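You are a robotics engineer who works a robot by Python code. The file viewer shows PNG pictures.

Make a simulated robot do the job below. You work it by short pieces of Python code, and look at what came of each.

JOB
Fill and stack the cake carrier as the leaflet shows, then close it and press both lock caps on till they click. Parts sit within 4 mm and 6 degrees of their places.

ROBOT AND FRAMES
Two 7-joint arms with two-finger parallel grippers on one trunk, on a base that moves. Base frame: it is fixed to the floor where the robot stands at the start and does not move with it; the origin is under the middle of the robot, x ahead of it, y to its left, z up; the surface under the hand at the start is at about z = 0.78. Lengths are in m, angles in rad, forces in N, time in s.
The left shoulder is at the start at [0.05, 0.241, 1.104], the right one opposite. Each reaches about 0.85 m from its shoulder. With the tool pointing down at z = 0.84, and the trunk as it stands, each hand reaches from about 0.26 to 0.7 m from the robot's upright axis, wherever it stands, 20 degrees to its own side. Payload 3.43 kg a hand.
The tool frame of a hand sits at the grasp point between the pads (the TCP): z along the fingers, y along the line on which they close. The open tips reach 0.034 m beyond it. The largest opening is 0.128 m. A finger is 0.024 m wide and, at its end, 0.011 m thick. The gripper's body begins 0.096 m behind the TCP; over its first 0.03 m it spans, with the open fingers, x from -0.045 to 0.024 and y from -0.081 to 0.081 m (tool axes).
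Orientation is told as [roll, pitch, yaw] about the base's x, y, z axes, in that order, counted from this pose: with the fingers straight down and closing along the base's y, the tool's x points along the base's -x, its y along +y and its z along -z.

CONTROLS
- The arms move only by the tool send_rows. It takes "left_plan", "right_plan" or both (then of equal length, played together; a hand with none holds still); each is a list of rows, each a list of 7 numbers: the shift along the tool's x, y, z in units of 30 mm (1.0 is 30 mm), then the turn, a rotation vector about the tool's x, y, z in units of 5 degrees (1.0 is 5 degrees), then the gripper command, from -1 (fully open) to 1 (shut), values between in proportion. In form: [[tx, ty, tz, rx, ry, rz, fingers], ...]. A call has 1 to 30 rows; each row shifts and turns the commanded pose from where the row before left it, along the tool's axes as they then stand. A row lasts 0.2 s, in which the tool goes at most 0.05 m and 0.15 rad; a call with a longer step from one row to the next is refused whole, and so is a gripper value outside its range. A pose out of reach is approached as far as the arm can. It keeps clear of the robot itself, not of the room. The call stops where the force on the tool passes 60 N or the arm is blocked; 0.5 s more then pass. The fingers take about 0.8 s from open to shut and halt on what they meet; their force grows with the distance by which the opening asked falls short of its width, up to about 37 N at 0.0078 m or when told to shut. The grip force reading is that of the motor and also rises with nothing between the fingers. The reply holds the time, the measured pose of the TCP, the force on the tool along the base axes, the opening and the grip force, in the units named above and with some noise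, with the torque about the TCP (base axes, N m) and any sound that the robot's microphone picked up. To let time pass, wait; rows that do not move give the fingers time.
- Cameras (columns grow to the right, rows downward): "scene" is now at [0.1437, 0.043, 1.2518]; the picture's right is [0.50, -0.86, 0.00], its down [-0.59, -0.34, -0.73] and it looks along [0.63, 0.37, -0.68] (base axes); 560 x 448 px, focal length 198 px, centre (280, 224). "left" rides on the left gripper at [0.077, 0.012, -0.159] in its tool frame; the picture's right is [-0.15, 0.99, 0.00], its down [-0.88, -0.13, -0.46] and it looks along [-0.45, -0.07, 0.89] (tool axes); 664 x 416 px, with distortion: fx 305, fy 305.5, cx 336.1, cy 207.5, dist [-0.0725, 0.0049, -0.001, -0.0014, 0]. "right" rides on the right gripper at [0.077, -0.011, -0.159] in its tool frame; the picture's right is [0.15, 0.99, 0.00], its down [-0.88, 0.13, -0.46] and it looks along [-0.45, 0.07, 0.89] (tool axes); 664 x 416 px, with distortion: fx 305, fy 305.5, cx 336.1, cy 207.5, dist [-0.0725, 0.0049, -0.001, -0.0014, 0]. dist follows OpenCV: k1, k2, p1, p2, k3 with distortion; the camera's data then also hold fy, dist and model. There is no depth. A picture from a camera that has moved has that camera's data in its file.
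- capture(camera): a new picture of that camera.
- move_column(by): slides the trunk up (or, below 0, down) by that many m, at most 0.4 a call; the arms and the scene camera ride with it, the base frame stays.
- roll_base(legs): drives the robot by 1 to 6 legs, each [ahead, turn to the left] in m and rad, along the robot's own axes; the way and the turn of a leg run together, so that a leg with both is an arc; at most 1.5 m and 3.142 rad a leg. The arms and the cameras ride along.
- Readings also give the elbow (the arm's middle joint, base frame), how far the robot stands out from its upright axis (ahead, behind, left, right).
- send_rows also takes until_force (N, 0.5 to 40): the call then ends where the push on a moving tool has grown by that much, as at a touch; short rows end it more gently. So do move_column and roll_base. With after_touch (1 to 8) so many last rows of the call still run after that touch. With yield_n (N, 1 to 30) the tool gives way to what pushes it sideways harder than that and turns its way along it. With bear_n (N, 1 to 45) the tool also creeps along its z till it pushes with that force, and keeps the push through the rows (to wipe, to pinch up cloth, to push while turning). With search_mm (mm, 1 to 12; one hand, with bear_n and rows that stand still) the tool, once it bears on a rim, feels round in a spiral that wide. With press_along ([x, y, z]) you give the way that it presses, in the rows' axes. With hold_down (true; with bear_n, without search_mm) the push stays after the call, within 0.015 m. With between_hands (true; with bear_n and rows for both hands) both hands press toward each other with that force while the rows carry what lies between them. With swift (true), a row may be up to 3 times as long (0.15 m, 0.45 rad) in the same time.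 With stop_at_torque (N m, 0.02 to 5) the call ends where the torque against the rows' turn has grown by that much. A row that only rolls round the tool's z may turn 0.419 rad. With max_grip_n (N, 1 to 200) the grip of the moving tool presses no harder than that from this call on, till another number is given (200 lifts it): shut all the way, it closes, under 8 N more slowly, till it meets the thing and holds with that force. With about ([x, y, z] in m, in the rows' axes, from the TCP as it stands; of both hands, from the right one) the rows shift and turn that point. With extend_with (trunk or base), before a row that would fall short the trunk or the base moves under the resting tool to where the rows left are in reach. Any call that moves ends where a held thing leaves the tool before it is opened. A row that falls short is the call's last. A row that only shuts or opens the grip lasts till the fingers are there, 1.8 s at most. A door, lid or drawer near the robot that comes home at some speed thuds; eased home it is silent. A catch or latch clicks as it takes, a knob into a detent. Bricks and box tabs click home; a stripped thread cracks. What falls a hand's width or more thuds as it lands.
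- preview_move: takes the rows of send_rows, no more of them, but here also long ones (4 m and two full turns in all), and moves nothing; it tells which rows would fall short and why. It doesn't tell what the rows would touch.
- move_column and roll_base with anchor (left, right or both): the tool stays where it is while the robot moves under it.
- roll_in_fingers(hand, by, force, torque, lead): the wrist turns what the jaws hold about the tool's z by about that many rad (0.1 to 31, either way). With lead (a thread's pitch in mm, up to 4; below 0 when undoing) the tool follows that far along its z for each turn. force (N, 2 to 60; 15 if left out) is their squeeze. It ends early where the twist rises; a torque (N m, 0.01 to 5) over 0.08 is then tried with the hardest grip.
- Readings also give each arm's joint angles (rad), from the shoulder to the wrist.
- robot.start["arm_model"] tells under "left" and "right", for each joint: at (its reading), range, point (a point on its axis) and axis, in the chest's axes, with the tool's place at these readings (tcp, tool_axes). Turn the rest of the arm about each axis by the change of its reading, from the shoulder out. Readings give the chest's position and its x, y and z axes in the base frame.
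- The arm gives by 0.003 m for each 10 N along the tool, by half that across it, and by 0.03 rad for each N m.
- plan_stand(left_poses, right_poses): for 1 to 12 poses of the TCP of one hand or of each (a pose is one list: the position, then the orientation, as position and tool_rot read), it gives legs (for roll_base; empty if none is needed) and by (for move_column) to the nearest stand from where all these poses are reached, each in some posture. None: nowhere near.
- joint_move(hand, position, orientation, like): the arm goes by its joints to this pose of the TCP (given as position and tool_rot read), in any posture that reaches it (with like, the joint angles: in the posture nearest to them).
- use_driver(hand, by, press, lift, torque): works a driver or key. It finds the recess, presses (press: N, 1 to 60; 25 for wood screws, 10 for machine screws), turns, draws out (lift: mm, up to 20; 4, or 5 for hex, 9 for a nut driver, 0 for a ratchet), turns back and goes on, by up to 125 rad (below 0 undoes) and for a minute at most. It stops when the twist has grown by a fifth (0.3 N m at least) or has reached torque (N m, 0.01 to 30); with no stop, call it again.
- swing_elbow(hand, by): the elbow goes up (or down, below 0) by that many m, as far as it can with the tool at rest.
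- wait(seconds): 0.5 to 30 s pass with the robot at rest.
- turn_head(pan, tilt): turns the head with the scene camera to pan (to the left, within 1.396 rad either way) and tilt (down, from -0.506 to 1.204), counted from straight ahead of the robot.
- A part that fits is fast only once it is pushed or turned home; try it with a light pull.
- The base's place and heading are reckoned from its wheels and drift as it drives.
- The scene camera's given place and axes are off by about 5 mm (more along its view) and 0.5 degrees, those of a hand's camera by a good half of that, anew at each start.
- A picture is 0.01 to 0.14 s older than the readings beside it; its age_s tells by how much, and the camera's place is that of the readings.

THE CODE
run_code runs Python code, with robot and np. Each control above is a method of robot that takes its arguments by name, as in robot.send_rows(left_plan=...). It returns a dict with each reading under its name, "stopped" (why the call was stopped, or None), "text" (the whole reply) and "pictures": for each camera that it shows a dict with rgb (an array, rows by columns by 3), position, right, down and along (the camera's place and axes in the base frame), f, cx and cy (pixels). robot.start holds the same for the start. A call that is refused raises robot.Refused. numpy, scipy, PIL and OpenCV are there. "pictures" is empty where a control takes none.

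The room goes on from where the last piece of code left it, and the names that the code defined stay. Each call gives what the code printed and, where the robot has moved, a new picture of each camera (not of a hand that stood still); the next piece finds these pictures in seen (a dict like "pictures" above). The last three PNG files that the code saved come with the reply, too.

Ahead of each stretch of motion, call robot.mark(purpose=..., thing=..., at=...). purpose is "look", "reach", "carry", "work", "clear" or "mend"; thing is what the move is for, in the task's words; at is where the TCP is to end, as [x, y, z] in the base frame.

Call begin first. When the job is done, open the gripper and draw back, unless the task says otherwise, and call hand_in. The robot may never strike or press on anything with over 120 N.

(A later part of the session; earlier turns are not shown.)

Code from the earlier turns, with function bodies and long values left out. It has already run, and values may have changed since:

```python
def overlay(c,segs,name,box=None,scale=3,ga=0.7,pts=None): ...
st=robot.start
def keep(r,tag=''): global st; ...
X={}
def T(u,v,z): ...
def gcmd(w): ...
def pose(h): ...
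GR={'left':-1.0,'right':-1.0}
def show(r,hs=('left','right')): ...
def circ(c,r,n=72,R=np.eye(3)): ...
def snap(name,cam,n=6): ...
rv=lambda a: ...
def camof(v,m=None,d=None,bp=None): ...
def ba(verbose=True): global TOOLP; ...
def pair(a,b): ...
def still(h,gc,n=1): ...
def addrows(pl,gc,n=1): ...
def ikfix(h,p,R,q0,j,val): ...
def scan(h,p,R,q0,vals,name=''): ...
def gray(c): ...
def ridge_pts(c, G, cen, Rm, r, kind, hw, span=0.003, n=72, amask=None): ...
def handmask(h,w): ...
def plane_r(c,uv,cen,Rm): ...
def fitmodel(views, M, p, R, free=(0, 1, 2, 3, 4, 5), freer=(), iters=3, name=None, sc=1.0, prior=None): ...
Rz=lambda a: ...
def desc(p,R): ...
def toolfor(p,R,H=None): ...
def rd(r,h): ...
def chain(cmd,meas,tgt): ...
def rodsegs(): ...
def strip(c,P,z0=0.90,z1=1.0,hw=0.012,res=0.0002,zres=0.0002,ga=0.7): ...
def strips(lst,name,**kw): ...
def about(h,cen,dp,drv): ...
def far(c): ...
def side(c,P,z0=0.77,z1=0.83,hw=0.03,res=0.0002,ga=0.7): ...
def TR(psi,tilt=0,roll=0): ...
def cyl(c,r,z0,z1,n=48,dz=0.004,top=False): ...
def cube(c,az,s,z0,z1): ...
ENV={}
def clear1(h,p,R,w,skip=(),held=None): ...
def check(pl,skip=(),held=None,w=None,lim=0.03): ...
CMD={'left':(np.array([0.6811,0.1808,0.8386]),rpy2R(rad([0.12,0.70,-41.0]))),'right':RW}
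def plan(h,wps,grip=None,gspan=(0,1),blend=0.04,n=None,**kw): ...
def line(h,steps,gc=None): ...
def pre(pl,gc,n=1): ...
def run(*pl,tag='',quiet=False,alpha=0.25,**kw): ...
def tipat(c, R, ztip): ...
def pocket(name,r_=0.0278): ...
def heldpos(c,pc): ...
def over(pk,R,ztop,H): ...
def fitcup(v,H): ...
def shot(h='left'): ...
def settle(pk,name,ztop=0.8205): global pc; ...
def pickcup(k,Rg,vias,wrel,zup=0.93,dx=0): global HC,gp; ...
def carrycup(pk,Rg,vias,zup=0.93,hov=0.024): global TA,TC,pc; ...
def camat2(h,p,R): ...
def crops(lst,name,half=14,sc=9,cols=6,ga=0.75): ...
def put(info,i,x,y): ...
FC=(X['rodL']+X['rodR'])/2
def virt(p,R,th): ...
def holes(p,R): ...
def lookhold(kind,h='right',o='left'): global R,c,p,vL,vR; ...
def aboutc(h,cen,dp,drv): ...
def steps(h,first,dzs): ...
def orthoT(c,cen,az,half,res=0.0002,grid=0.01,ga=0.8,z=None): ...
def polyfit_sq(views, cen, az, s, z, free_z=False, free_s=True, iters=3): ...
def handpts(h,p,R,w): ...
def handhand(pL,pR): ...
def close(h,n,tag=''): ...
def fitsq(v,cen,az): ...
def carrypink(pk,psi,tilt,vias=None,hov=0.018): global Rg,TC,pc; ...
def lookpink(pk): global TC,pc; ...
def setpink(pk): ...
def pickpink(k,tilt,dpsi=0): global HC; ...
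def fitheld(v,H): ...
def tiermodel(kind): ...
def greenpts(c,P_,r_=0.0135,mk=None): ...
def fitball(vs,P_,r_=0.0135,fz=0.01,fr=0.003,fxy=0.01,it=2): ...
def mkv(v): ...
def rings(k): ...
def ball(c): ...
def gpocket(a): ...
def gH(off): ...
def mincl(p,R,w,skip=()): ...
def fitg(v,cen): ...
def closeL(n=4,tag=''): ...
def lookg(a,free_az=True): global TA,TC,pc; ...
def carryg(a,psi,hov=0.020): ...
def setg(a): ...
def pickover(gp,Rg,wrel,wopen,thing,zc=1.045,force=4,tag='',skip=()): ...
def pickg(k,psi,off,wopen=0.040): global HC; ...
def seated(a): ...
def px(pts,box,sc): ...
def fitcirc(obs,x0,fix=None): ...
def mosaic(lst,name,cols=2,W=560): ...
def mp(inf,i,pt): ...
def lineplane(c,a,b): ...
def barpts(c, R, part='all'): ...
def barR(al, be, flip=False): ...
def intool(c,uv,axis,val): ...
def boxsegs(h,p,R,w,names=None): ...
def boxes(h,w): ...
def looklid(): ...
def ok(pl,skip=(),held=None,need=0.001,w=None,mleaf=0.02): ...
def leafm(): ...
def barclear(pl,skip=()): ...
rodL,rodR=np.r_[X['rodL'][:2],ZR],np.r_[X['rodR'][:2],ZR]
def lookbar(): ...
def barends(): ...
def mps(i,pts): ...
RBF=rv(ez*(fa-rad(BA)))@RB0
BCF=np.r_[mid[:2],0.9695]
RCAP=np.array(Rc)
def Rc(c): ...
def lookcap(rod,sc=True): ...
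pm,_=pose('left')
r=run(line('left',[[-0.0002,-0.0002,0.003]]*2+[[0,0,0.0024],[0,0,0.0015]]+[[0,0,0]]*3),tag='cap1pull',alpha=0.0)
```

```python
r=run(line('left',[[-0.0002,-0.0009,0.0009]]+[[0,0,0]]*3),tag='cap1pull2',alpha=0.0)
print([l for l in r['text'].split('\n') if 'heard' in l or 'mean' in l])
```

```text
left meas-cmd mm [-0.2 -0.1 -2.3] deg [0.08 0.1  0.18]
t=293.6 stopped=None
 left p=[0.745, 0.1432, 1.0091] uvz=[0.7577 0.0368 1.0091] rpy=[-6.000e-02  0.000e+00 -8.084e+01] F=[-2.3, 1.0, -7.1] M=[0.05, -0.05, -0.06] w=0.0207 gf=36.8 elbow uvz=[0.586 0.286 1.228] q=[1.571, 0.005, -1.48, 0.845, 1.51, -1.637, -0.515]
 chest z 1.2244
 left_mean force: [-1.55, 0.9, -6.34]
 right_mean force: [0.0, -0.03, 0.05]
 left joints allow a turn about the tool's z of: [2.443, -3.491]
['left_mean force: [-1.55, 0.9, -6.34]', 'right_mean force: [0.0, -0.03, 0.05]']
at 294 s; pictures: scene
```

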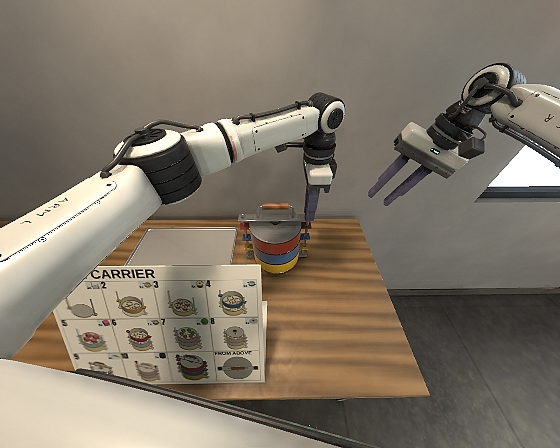

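```python
ENV['capR']=cyl(rodR,0.0108,0.970,0.988,24,top=True)
g2=np.r_[X['cap2'][:2],0.8168]
rel=line('left',[[0,0,-0.002],[0,0,0]],gc=gcmd(0.036))
keepC=CMD['left']; CMD['left']=(np.array(rel['P'][-1]),rel['R'][-1]); GR['left']=gcmd(0.036)
p0,Rn=CMD['left']
wps=[(np.r_[p0[:2],1.085],RCAP),(T(0.72,0.30,1.085),RCAP),(T(0.655,0.62,0.98),RCAP),(g2+[0,0,0.07],RCAP),(g2,RCAP)]
p2=plan('left',wps,blend=[0.03,0.08,0.08,0.035],acc=0.012); CMD['left']=keepC
pL=dict(h='left',rows=rel['rows']+p2['rows'],P=list(rel['P'])+list(p2['P']),R=list(rel['R'])+list(p2['R']),g=p2['g'])
ok(pL); print(handhand(pL,dict(P=[CMD['right'][0]],R=[CMD['right'][1]])))
robot.mark(purpose='reach',thing='lock cap',at=[float(x) for x in g2])
r=run(addrows(pL,1.0,2),tag='cap2grip',max_grip_n=200)
if st['left_gripper_force']<25: r=keep(robot.wait(seconds=0.5)); show(r,['left'])
vL=shot('left'); vR=shot('right'); c=camof(vL); cr=camof(vR); print(vL,vR,c['tp'])
overlay(c,[],'a.png',(290,135,390,235),10,ga=0.5,pts=np.vstack([circ(X['cap2'],0.0108,36),circ(X['cap2']-[0,0,0.0155],0.0108,36)]))
pts=np.vstack([circ(BCF+s*0.095*RBF[:,1],0.0048,24) for s in(1,)]+[circ(rodL,0.0038,12),circ(rodR-[0,0,0.0118],0.0108,24),circ(rodR+[0,0,0.0037],0.0108,24),[BCF+RBF@[a,b,0] for a in(-0.0125,0.0125) for b in np.linspace(-0.108,0.108,28)]])
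overlay(cr,[],'b.png',(440,20,640,140),5.5,pts=pts)
```

```text
clear: capR 0.0057 tip+1@1, bar 0.0069 tip+1@1, cap2 0.0073 tip+1@26, rodR 0.0125 tip+1@1, lid 0.0293 tip+1@1, handle 0.0294 tip+1@9 | rows 27
arm-leaflet margin 0.075 q end [ 1.18  1.57 -1.77  1.33  1.72 -1.   -1.63] ikerr 0.0000
hand-hand 0.102
0.10212989458167016
left meas-cmd mm [-0.5 -0.1  2. ] deg [ 0.15  0.14 -0.19]
t=300.3 stopped=None
 left p=[0.5158, 0.7841, 0.8188] uvz=[0.6211 0.7036 0.8188] rpy=[ -0.11   0.17 -81.36] F=[0.9, -1.0, -0.1] M=[0.02, 0.01, -0.03] w=0.0207 gf=37.3 elbow uvz=[0.371 0.665 1.209] q=[1.07, 1.569, -1.648, 1.34, 1.712, -1.011, -1.628]
 chest z 1.2241
 left_mean force: [0.19, -0.61, 0.08]
 right_mean force: [-0.18, 0.61, -0.05]
 left joints allow a turn about the tool's z of: [1.396, -4.538]
L109 R110 [0.5166872  0.78446022 0.81777234]
at 300 s; pictures: scene, left, a.png, b.png
```

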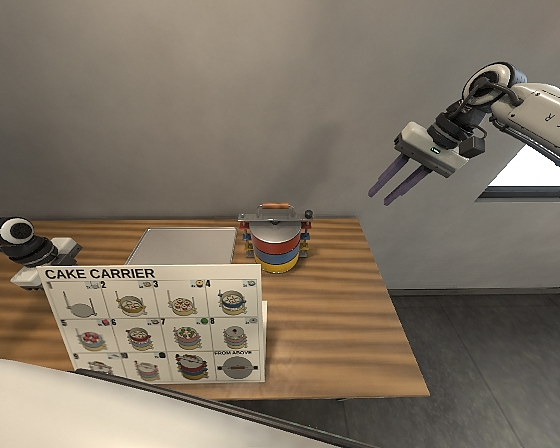

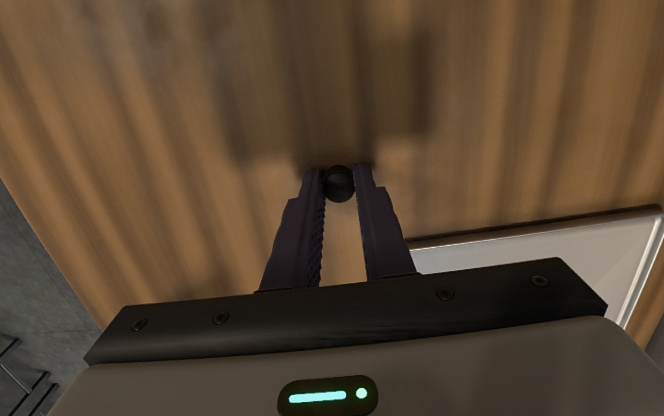

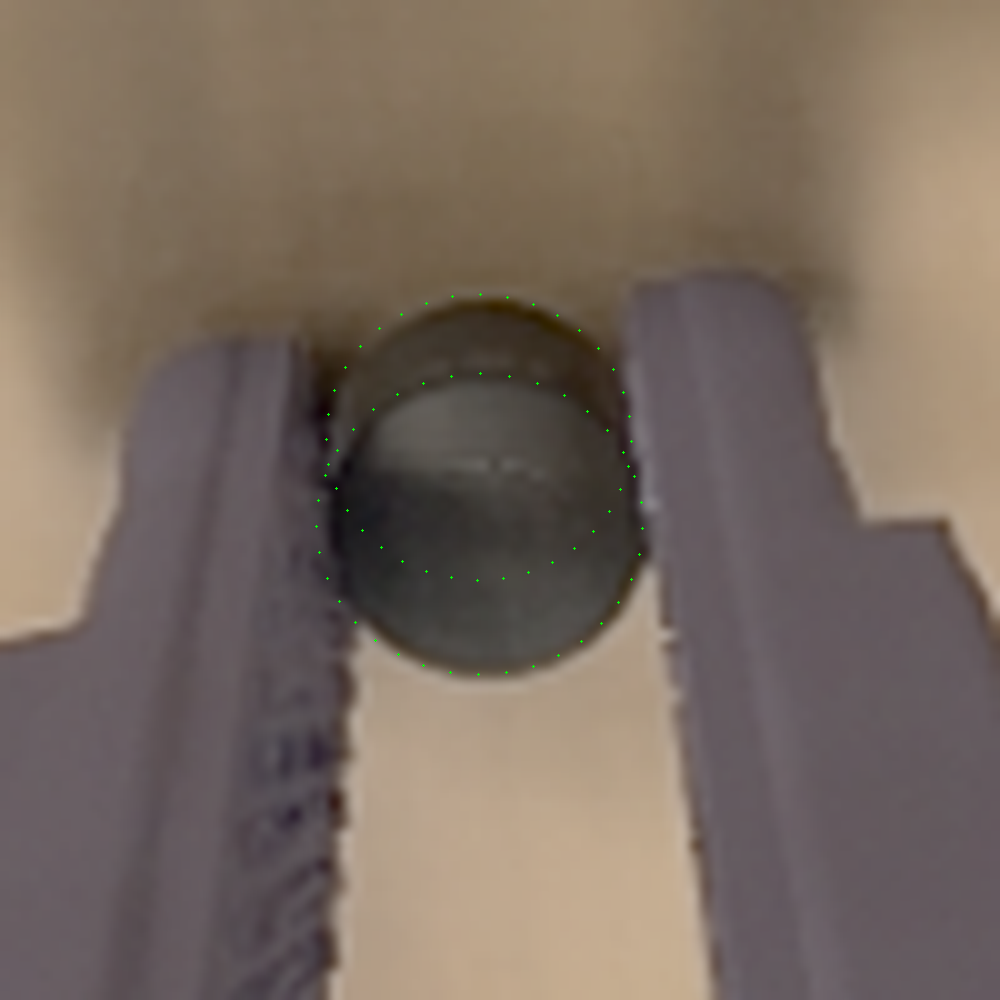

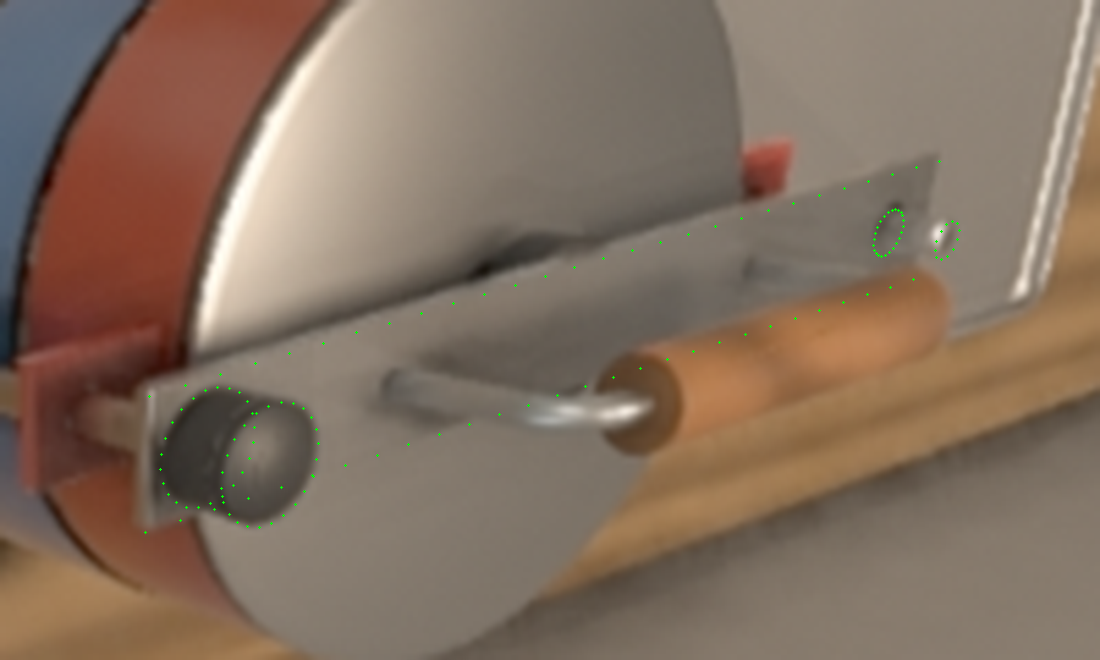

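```python
tc=fitcirc({vL:px([(485,378),(565,398),(622,455),(646,540),(620,610),(560,662),(487,680),(415,662),(355,608),(328,530),(345,457),(405,398)],(290,135),10)},[0.516,0.784,0.7935,0.0108],fix={2:0.7935})
HCAP=heldpos(c,np.r_[tc[:2],0.778]); print(HCAP.round(4)); RCT=c['tR'].T
del ENV['cap2']
pm,Rm=pose('left'); CMD['left']=(CMD['left'][0]+[0,0,0.001],CMD['left'][1])
p0,Rn=CMD['left']; Rh=RCAP
hv=rodL+[0,0,0.004]-Rh@HCAP
wps=[(p0+[0,0,0.07],Rh),(T(0.67,0.60,0.99),Rh),(T(0.745,0.33,1.06),Rh),(np.r_[hv[:2],1.06],Rh),(hv,Rh)]
pL=plan('left',wps,blend=[0.035,0.08,0.05,0.018],acc=0.012)
ok(pL,held=(HCAP,0.011,0.0,0.018),w=0.021)
robot.mark(purpose='carry',thing='lock cap',at=[float(hv[0]),float(hv[1]),float(hv[2]-0.016)])
r=run(pL,tag='cap2carry')
c,cr,cb=lookcap(rodL)
```

```text
[0.5167 0.7837 0.7935 0.0107] rms 0.15 mm
[-0.0009 -0.      0.0398]
clear: rodL 0.0040 held@19, bar 0.0167 held@19 | rows 19
arm-leaflet margin 0.078 q end [ 1.49  0.6  -1.32  1.42  1.47 -1.76 -0.55] ikerr 0.0000
left meas-cmd mm [ 1.5  0.2 -0.7] deg [-0.14 -0.2  -0.08]
t=304.5 stopped=None
 left p=[0.7187, 0.3331, 1.0253] uvz=[0.7585 0.2285 1.0253] rpy=[  0.17  -0.17 -81.25] F=[0.1, -0.8, 0.1] M=[-0.01, 0.0, 0.0] w=0.0207 gf=37.0 elbow uvz=[0.583 0.468 1.203] q=[1.491, 0.593, -1.314, 1.417, 1.47, -1.766, -0.555]
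 chest z 1.2201
 left joints allow a turn about the tool's z of: [2.443, -3.491]
L111 R112 cap bottom - rod top mm [ 2.3 -0.2  2.3] cap axis deg [-0.29  0.25]
at 305 s; pictures: scene, left, a.png, b.png, c.png
```

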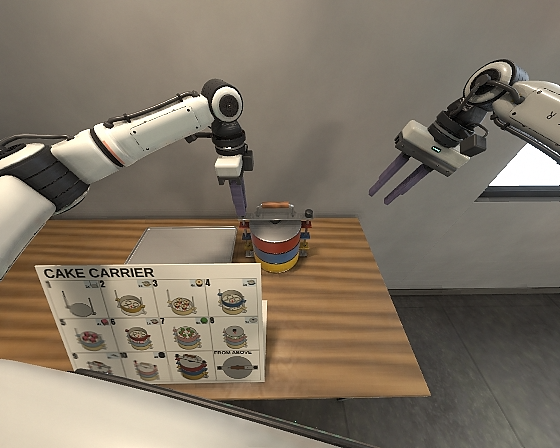

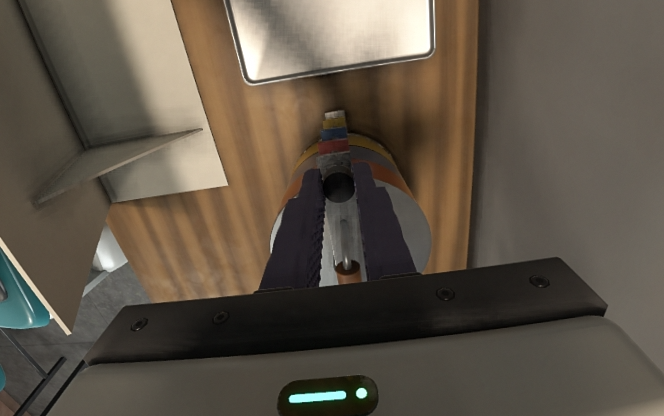

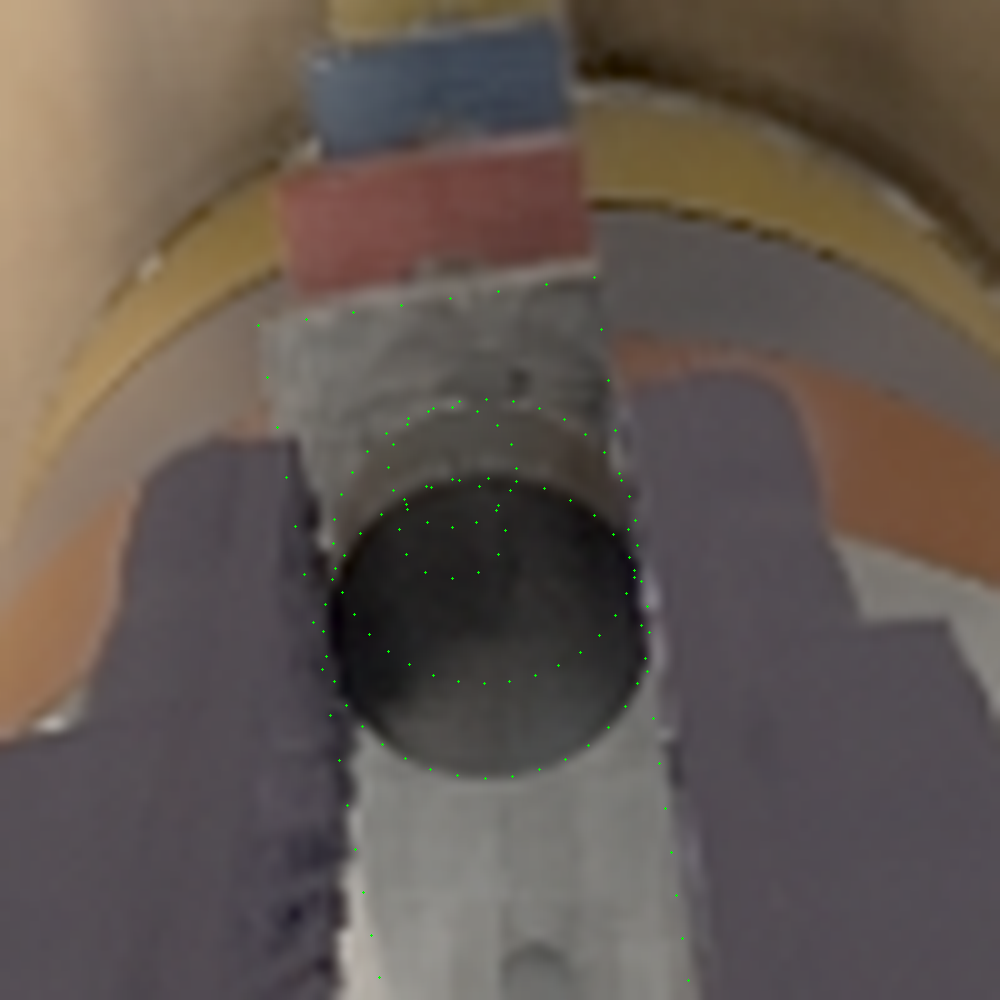

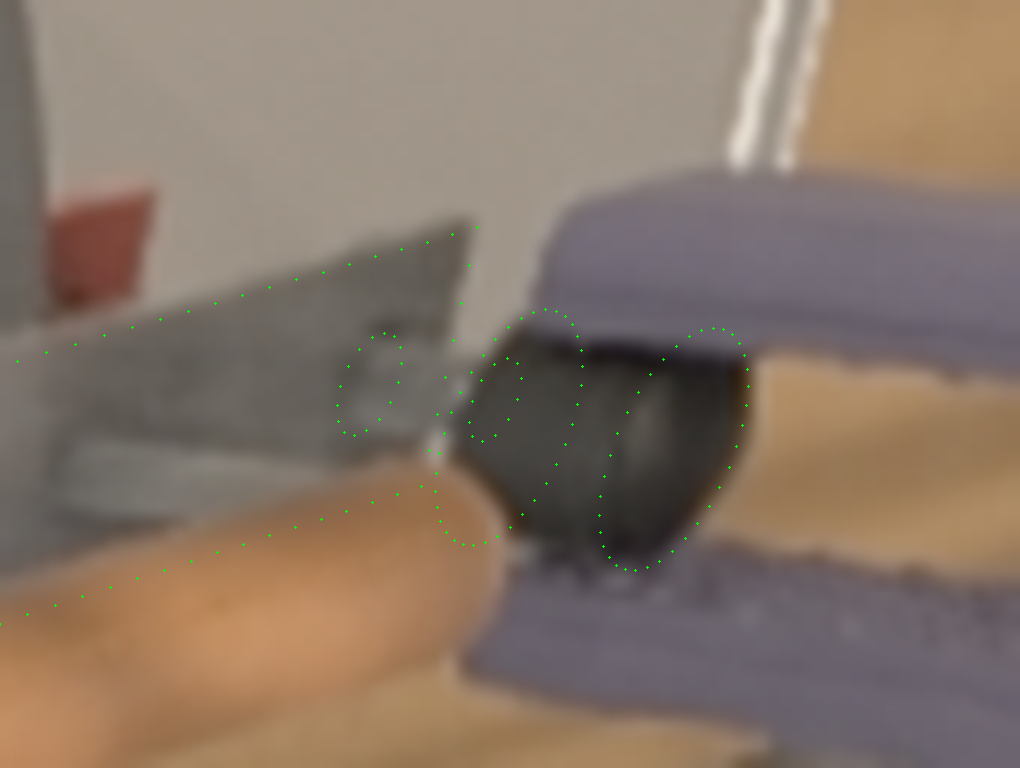

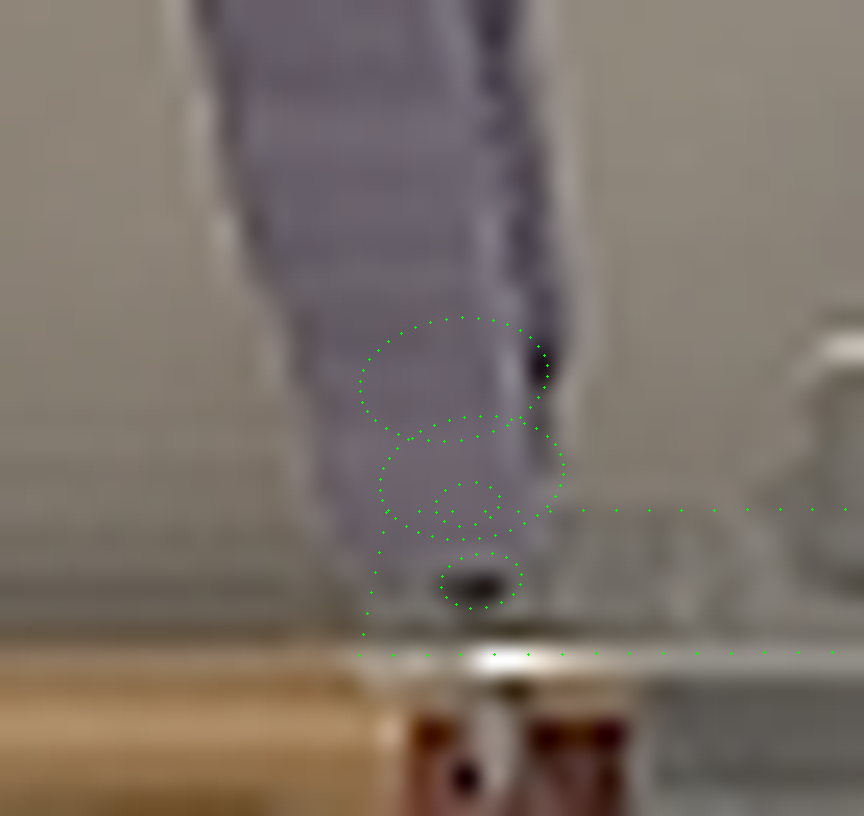

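```python
r=run(line('left',[[-0.0019,0.0003,-0.0003],[0,0,-0.0005]]),tag='cap2trim',until_force=4)
c,cr,cb=lookcap(rodL,sc=False)
```

```text
left meas-cmd mm [-0.5  0.2 -1. ] deg [ 0.01 -0.19 -0.23]
t=305.1 stopped=None
 left p=[0.7152, 0.3334, 1.024] uvz=[0.755  0.2293 1.024 ] rpy=[ 2.300e-01 -6.000e-02 -8.142e+01] F=[1.0, 0.4, 0.2] M=[0.01, 0.02, 0.03] w=0.0207 gf=36.9 elbow uvz=[0.582 0.469 1.204] q=[1.487, 0.602, -1.314, 1.433, 1.47, -1.765, -0.548]
 chest z 1.2201
 left joints allow a turn about the tool's z of: [2.443, -3.491]
L113 R114 cap bottom - rod top mm [-1.   0.1  1.6] cap axis deg [-0.36  0.24]
at 305 s; pictures: scene, a.png, b.png
```

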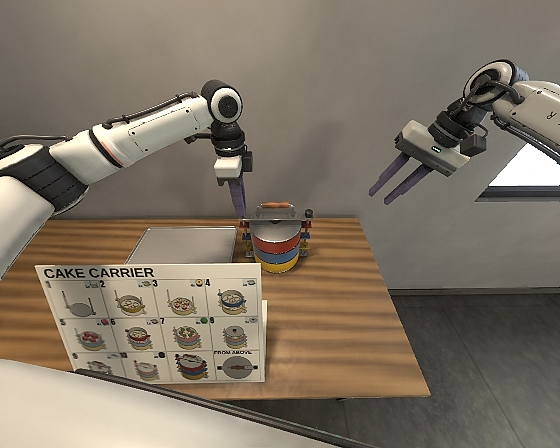

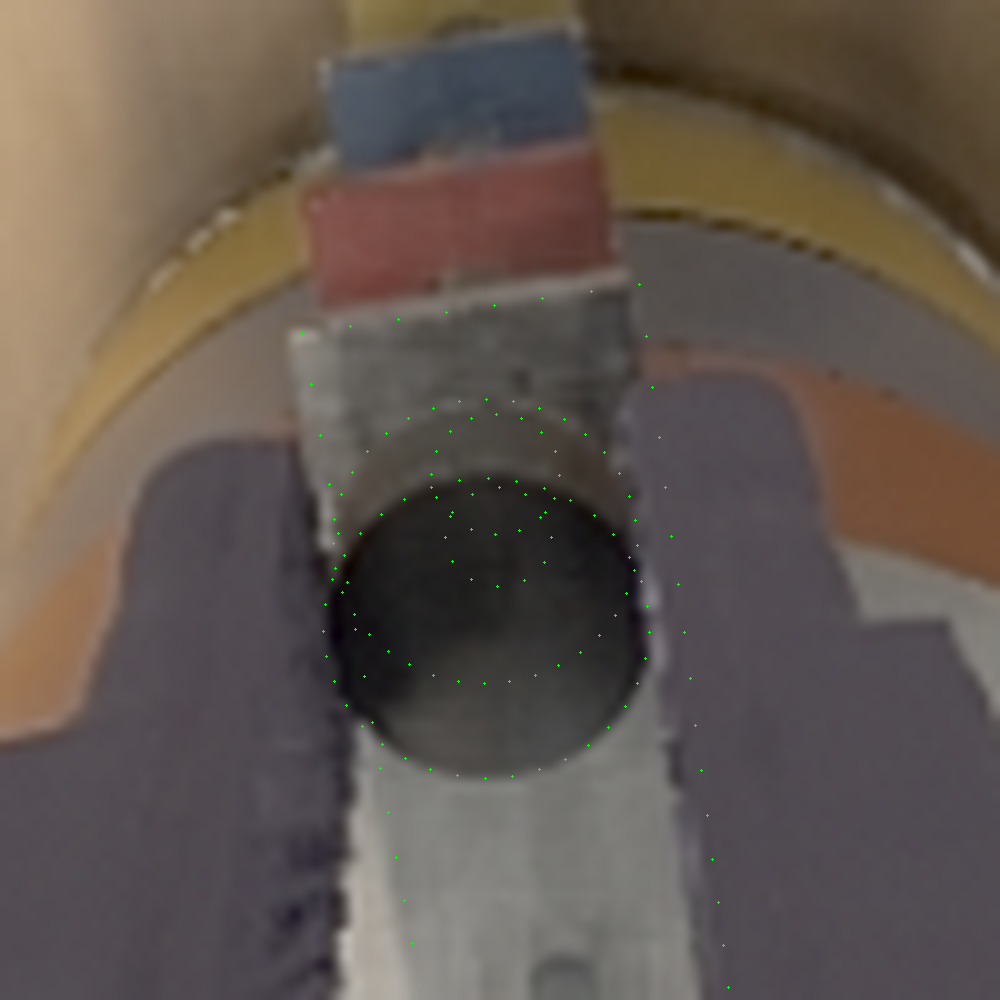

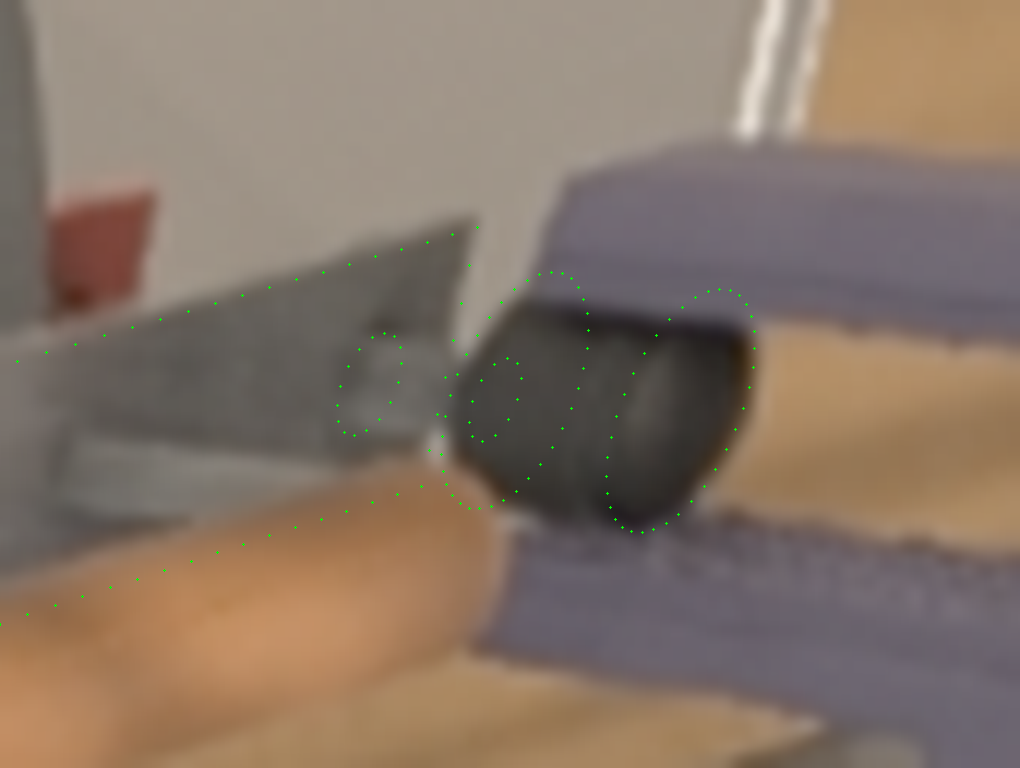

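```python
r=run(line('left',[[0.0001,0,-0.001]]+[[0,0,-0.002]]*8),tag='cap2set',until_force=5)
print([l for l in r['text'].split('\n') if 'heard' in l])
c,cr,cb=lookcap(rodL,sc=False)
```

```text
left meas-cmd mm [ 0.5 -0.5  0. ] deg [ 0.08 -0.19 -0.06]
t=307.6 stopped=stopped in row 9 (left hand): the force on the tool changed by as much as was asked; the commanded pose now lies on the row's line, as far along as the tool got
 left p=[0.7162, 0.3328, 1.0123] uvz=[0.7559 0.2286 1.0123] rpy=[  0.29   0.   -81.3 ] F=[0.3, 0.6, 0.6] M=[-0.04, 0.0, 0.03] w=0.0207 gf=37.3 elbow uvz=[0.581 0.466 1.196] q=[1.464, 0.602, -1.319, 1.433, 1.454, -1.745, -0.552]
 chest z 1.2201
 left joints allow a turn about the tool's z of: [2.443, -3.491]
 stopped in row 9 (left hand): the force on the tool changed by as much as was asked; the commanded pose now lies on the row's line, as far along as the tool got
[]
L115 R116 cap bottom - rod top mm [ -0.2   0.4 -10. ] cap axis deg [-0.37  0.17]
at 308 s; pictures: scene, left, a.png, b.png
```

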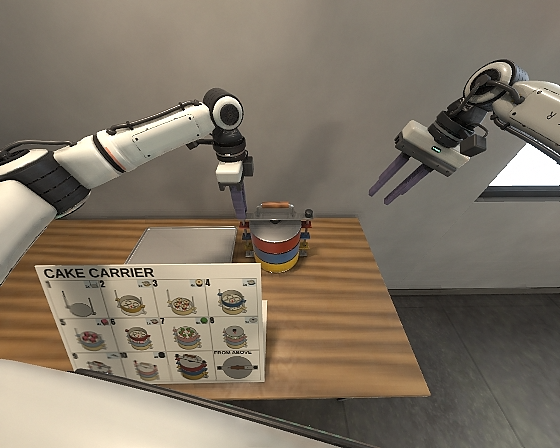

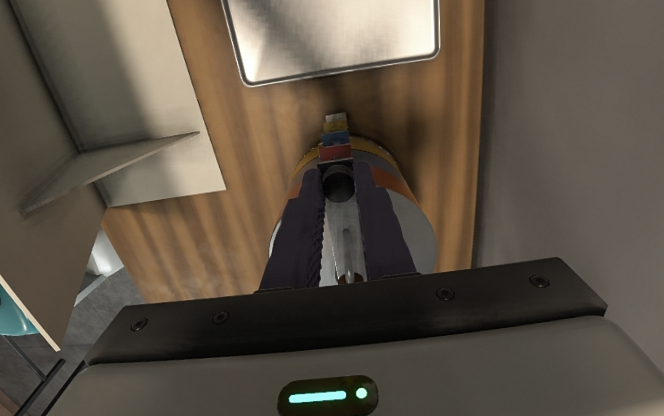

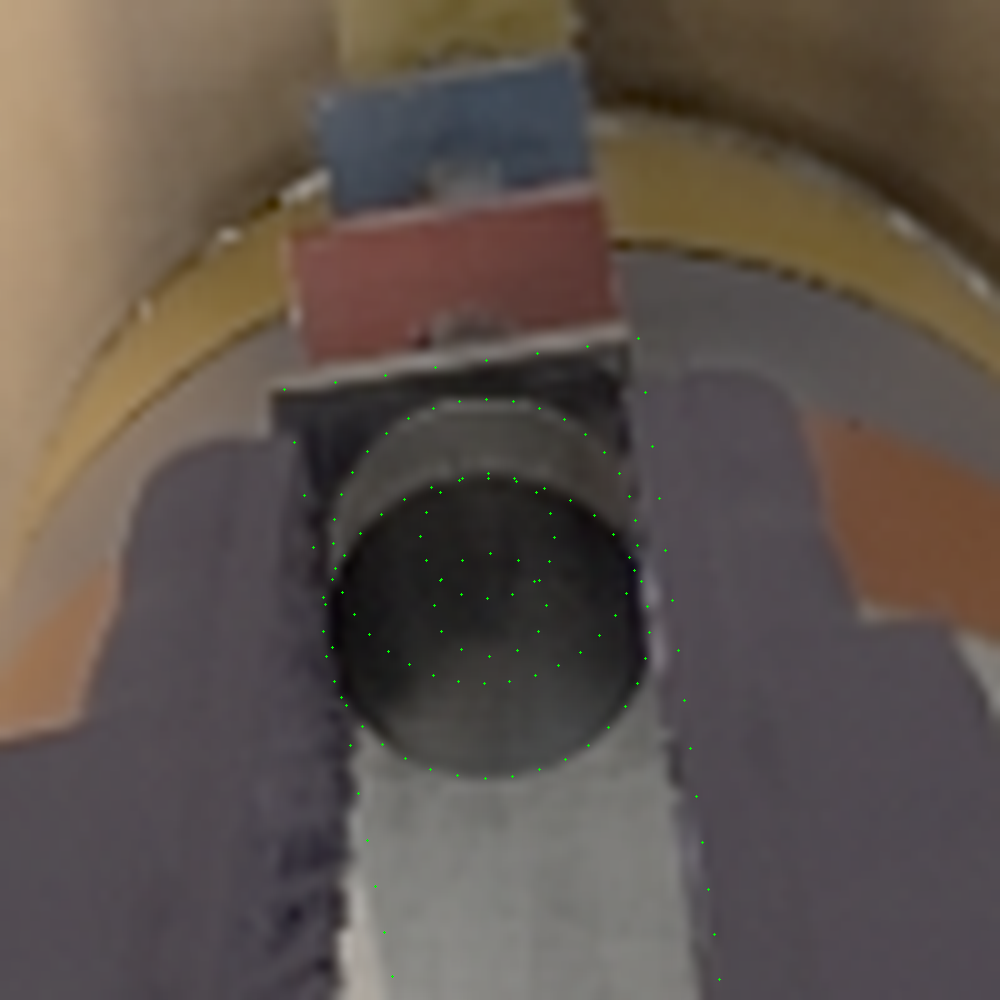

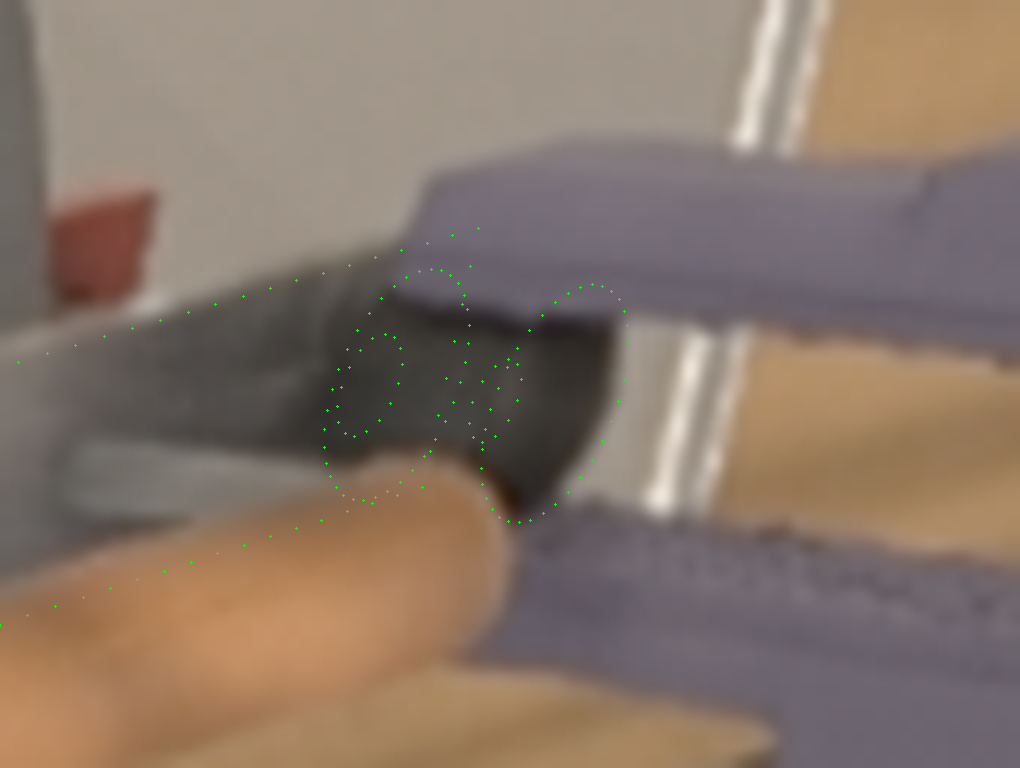

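```python
robot.mark(purpose='work',thing='lock cap',at=[float(CMD['left'][0][0]),float(CMD['left'][0][1]),1.011])
r=run(line('left',[[0,0,-0.0012]]*8),tag='cap2press',until_force=22,alpha=0.0)
print([l for l in r['text'].split('\n') if 'heard' in l])
c,cr,cb=lookcap(rodL,sc=False)
```

```text
left meas-cmd mm [ 0.6 -0.5  8.2] deg [ 0.03 -0.32 -0.1 ]
t=309.4 stopped=None
 left p=[0.7164, 0.3326, 1.0109] uvz=[0.7561 0.2283 1.0109] rpy=[ 4.600e-01 -6.000e-02 -8.136e+01] F=[0.8, 1.0, 13.5] M=[0.08, 0.1, 0.01] w=0.0207 gf=37.5 elbow uvz=[0.582 0.466 1.195] q=[1.459, 0.602, -1.318, 1.435, 1.447, -1.74, -0.55]
 chest z 1.2197
 left joints allow a turn about the tool's z of: [2.443, -3.491]
 heard: snap
['heard: snap']
L117 R118 cap bottom - rod top mm [ -0.    0.  -11.7] cap axis deg [-0.59  0.18]
at 309 s; pictures: scene, a.png, b.png
```

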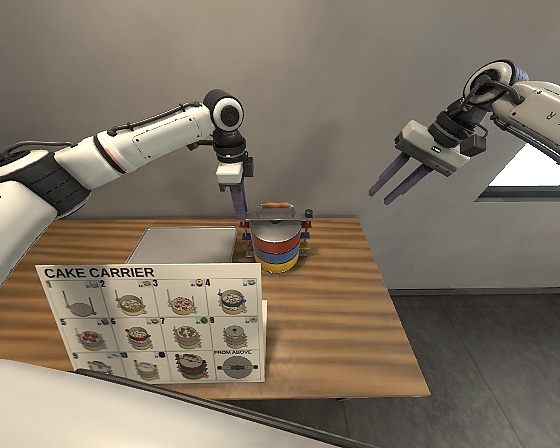

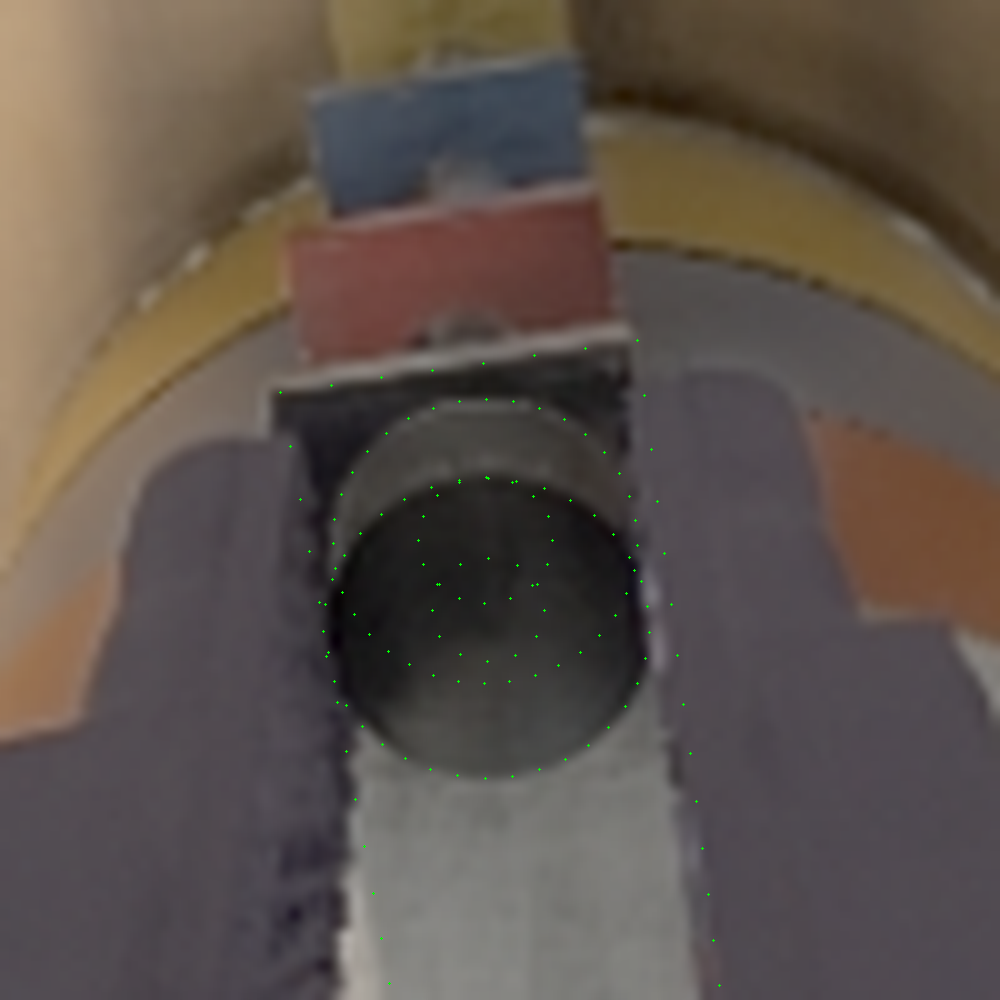

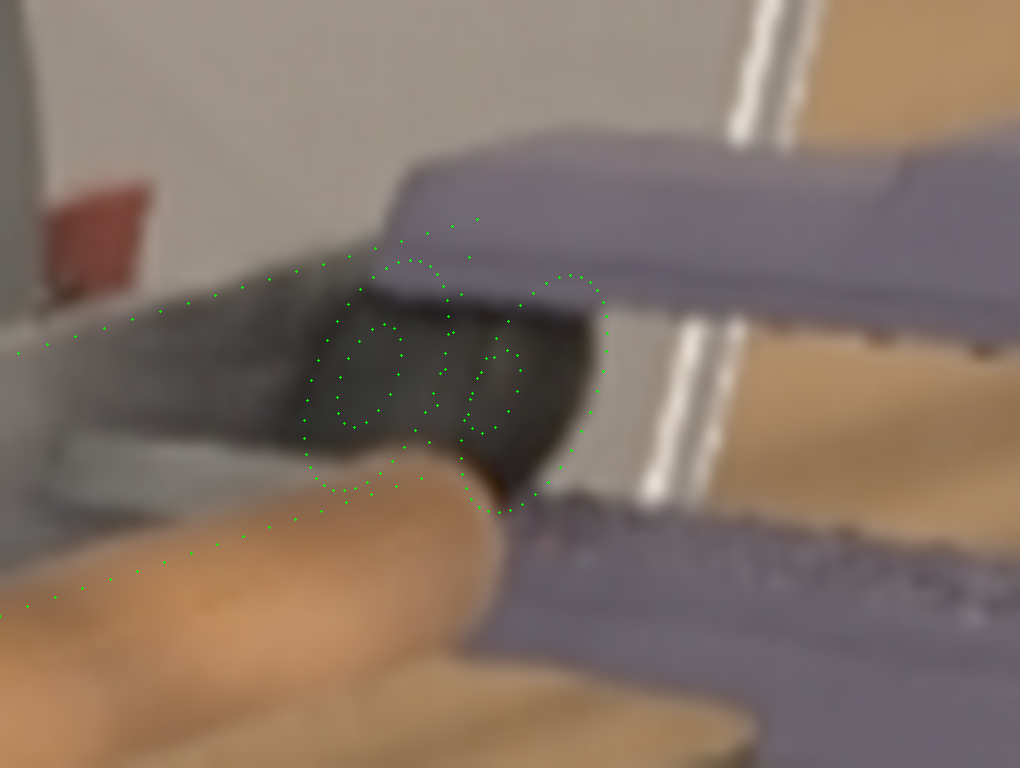

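```python
r=run(line('left',[[0.0002,-0.0002,0.003]]*2+[[0,0,0.0024],[0,0,0.0018]]+[[0,0,0]]*3),tag='cap2pull',alpha=0.0)
print([l for l in r['text'].split('\n') if 'heard' in l or 'mean' in l])
```

```text
left meas-cmd mm [ 0.5 -0.2 -2. ] deg [ 0.04 -0.03 -0.16]
t=310.9 stopped=None
 left p=[0.7167, 0.3325, 1.0109] uvz=[0.7564 0.2282 1.0109] rpy=[  0.17   0.   -81.42] F=[-0.8, -0.7, -2.5] M=[0.02, -0.18, -0.02] w=0.0210 gf=37.9 elbow uvz=[0.581 0.469 1.197] q=[1.461, 0.6, -1.316, 1.431, 1.45, -1.745, -0.552]
 chest z 1.2210
 left_mean force: [-0.77, -0.71, -2.45]
 right_mean force: [0.26, -0.27, 0.2]
 left joints allow a turn about the tool's z of: [2.443, -3.491]
['left_mean force: [-0.77, -0.71, -2.45]', 'right_mean force: [0.26, -0.27, 0.2]']
at 311 s; pictures: scene
```

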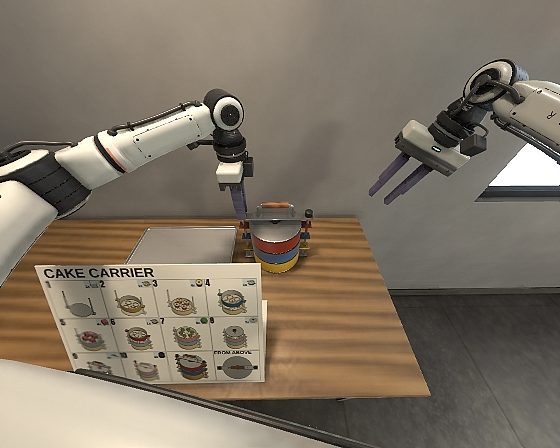

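```python
ENV['capL']=cyl(rodL,0.0108,0.970,0.988,24,top=True)
rel=line('left',[[0,0,-0.0015],[0,0,0]],gc=gcmd(0.038))
keepC=CMD['left']; CMD['left']=(np.array(rel['P'][-1]),rel['R'][-1]); GR['left']=gcmd(0.038)
p0,Rn=CMD['left']; pe=T(0.72,0.38,1.10)
p2=plan('left',[(np.r_[p0[:2],1.085],Rn),(pe,Rn)],grip=-1.0,gspan=(0.7,1.8),blend=0.04,acc=0.012); CMD['left']=keepC
pL=dict(h='left',rows=rel['rows']+p2['rows'],P=list(rel['P'])+list(p2['P']),R=list(rel['R'])+list(p2['R']),g=p2['g'])
ok(pL)
pR=line('right',[[0,0,0]]*len(pL['rows']),gc=-1.0)
robot.mark(purpose='clear',thing='cake carrier',at=[float(x) for x in pe])
r=run(pL,pR,tag='clear')
print([l for l in r['text'].split('\n') if 'heard' in l])
vL=shot('left'); vR=shot('right'); snap('Sf','scene',8); c=camof(vL); cr=camof(vR); cS=camof('Sf')
pts=np.vstack([circ(rd+[0,0,dz],0.0108,24) for rd in (rodL,rodR) for dz in(-0.0118,0.0037)]+[circ(np.r_[FC[:2],0.9439],0.078,60),[BCF+RBF@[a,b,0] for a in(-0.0125,0.0125) for b in np.linspace(-0.108,0.108,28)]])
overlay(cr,[],'a.png',(370,0,640,160),4.2,pts=pts)
overlay(c,[],'b.png',(240,140,480,300),4.6,pts=pts)
overlay(cS,[],'c.png',(225,190,330,285),10)
```

```text
clear: capL 0.0073 tip+1@2, bar 0.0096 tip+1@1, rodL 0.0141 tip+1@2 | rows 11
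arm-leaflet margin 0.099 q end [ 1.57  1.   -1.2   1.64  1.6  -1.94 -0.71] ikerr 0.0000
left meas-cmd mm [ 2.  -1.1 -0.8] deg [ 0.37  0.08 -0.16]
right meas-cmd mm [ 0.8  0.1 -0.7] deg [ 0.03 -0.04 -0.16]
t=313.6 stopped=None
 left p=[0.6613, 0.4766, 1.0992] uvz=[0.7219 0.3787 1.0992] rpy=[  0.11   0.34 -81.42] F=[-0.8, 0.2, -1.2] M=[0.05, 0.01, -0.01] w=0.1280 gf=0.2 elbow uvz=[0.516 0.576 1.238] q=[1.663, 1.012, -1.325, 1.634, 1.639, -1.894, -0.724]
 right p=[0.769, -0.0426, 1.069] uvz=[ 0.7553 -0.1505  1.069 ] rpy=[ 20.11   0.   -12.09] F=[0.6, -0.1, 0.0] M=[0.01, -0.02, -0.01] w=0.1280 gf=0.0 elbow uvz=[ 0.438 -0.296  1.238] q=[1.625, 0.513, -1.407, 1.014, -1.351, 1.541, -2.47]
 chest z 1.2179
 left joints allow a turn about the tool's z of: [2.269, -3.665]
 right joints allow a turn about the tool's z of: [5.585, -0.524]
[]
at 314 s; pictures: scene, right, left, a.png, b.png, c.png
```

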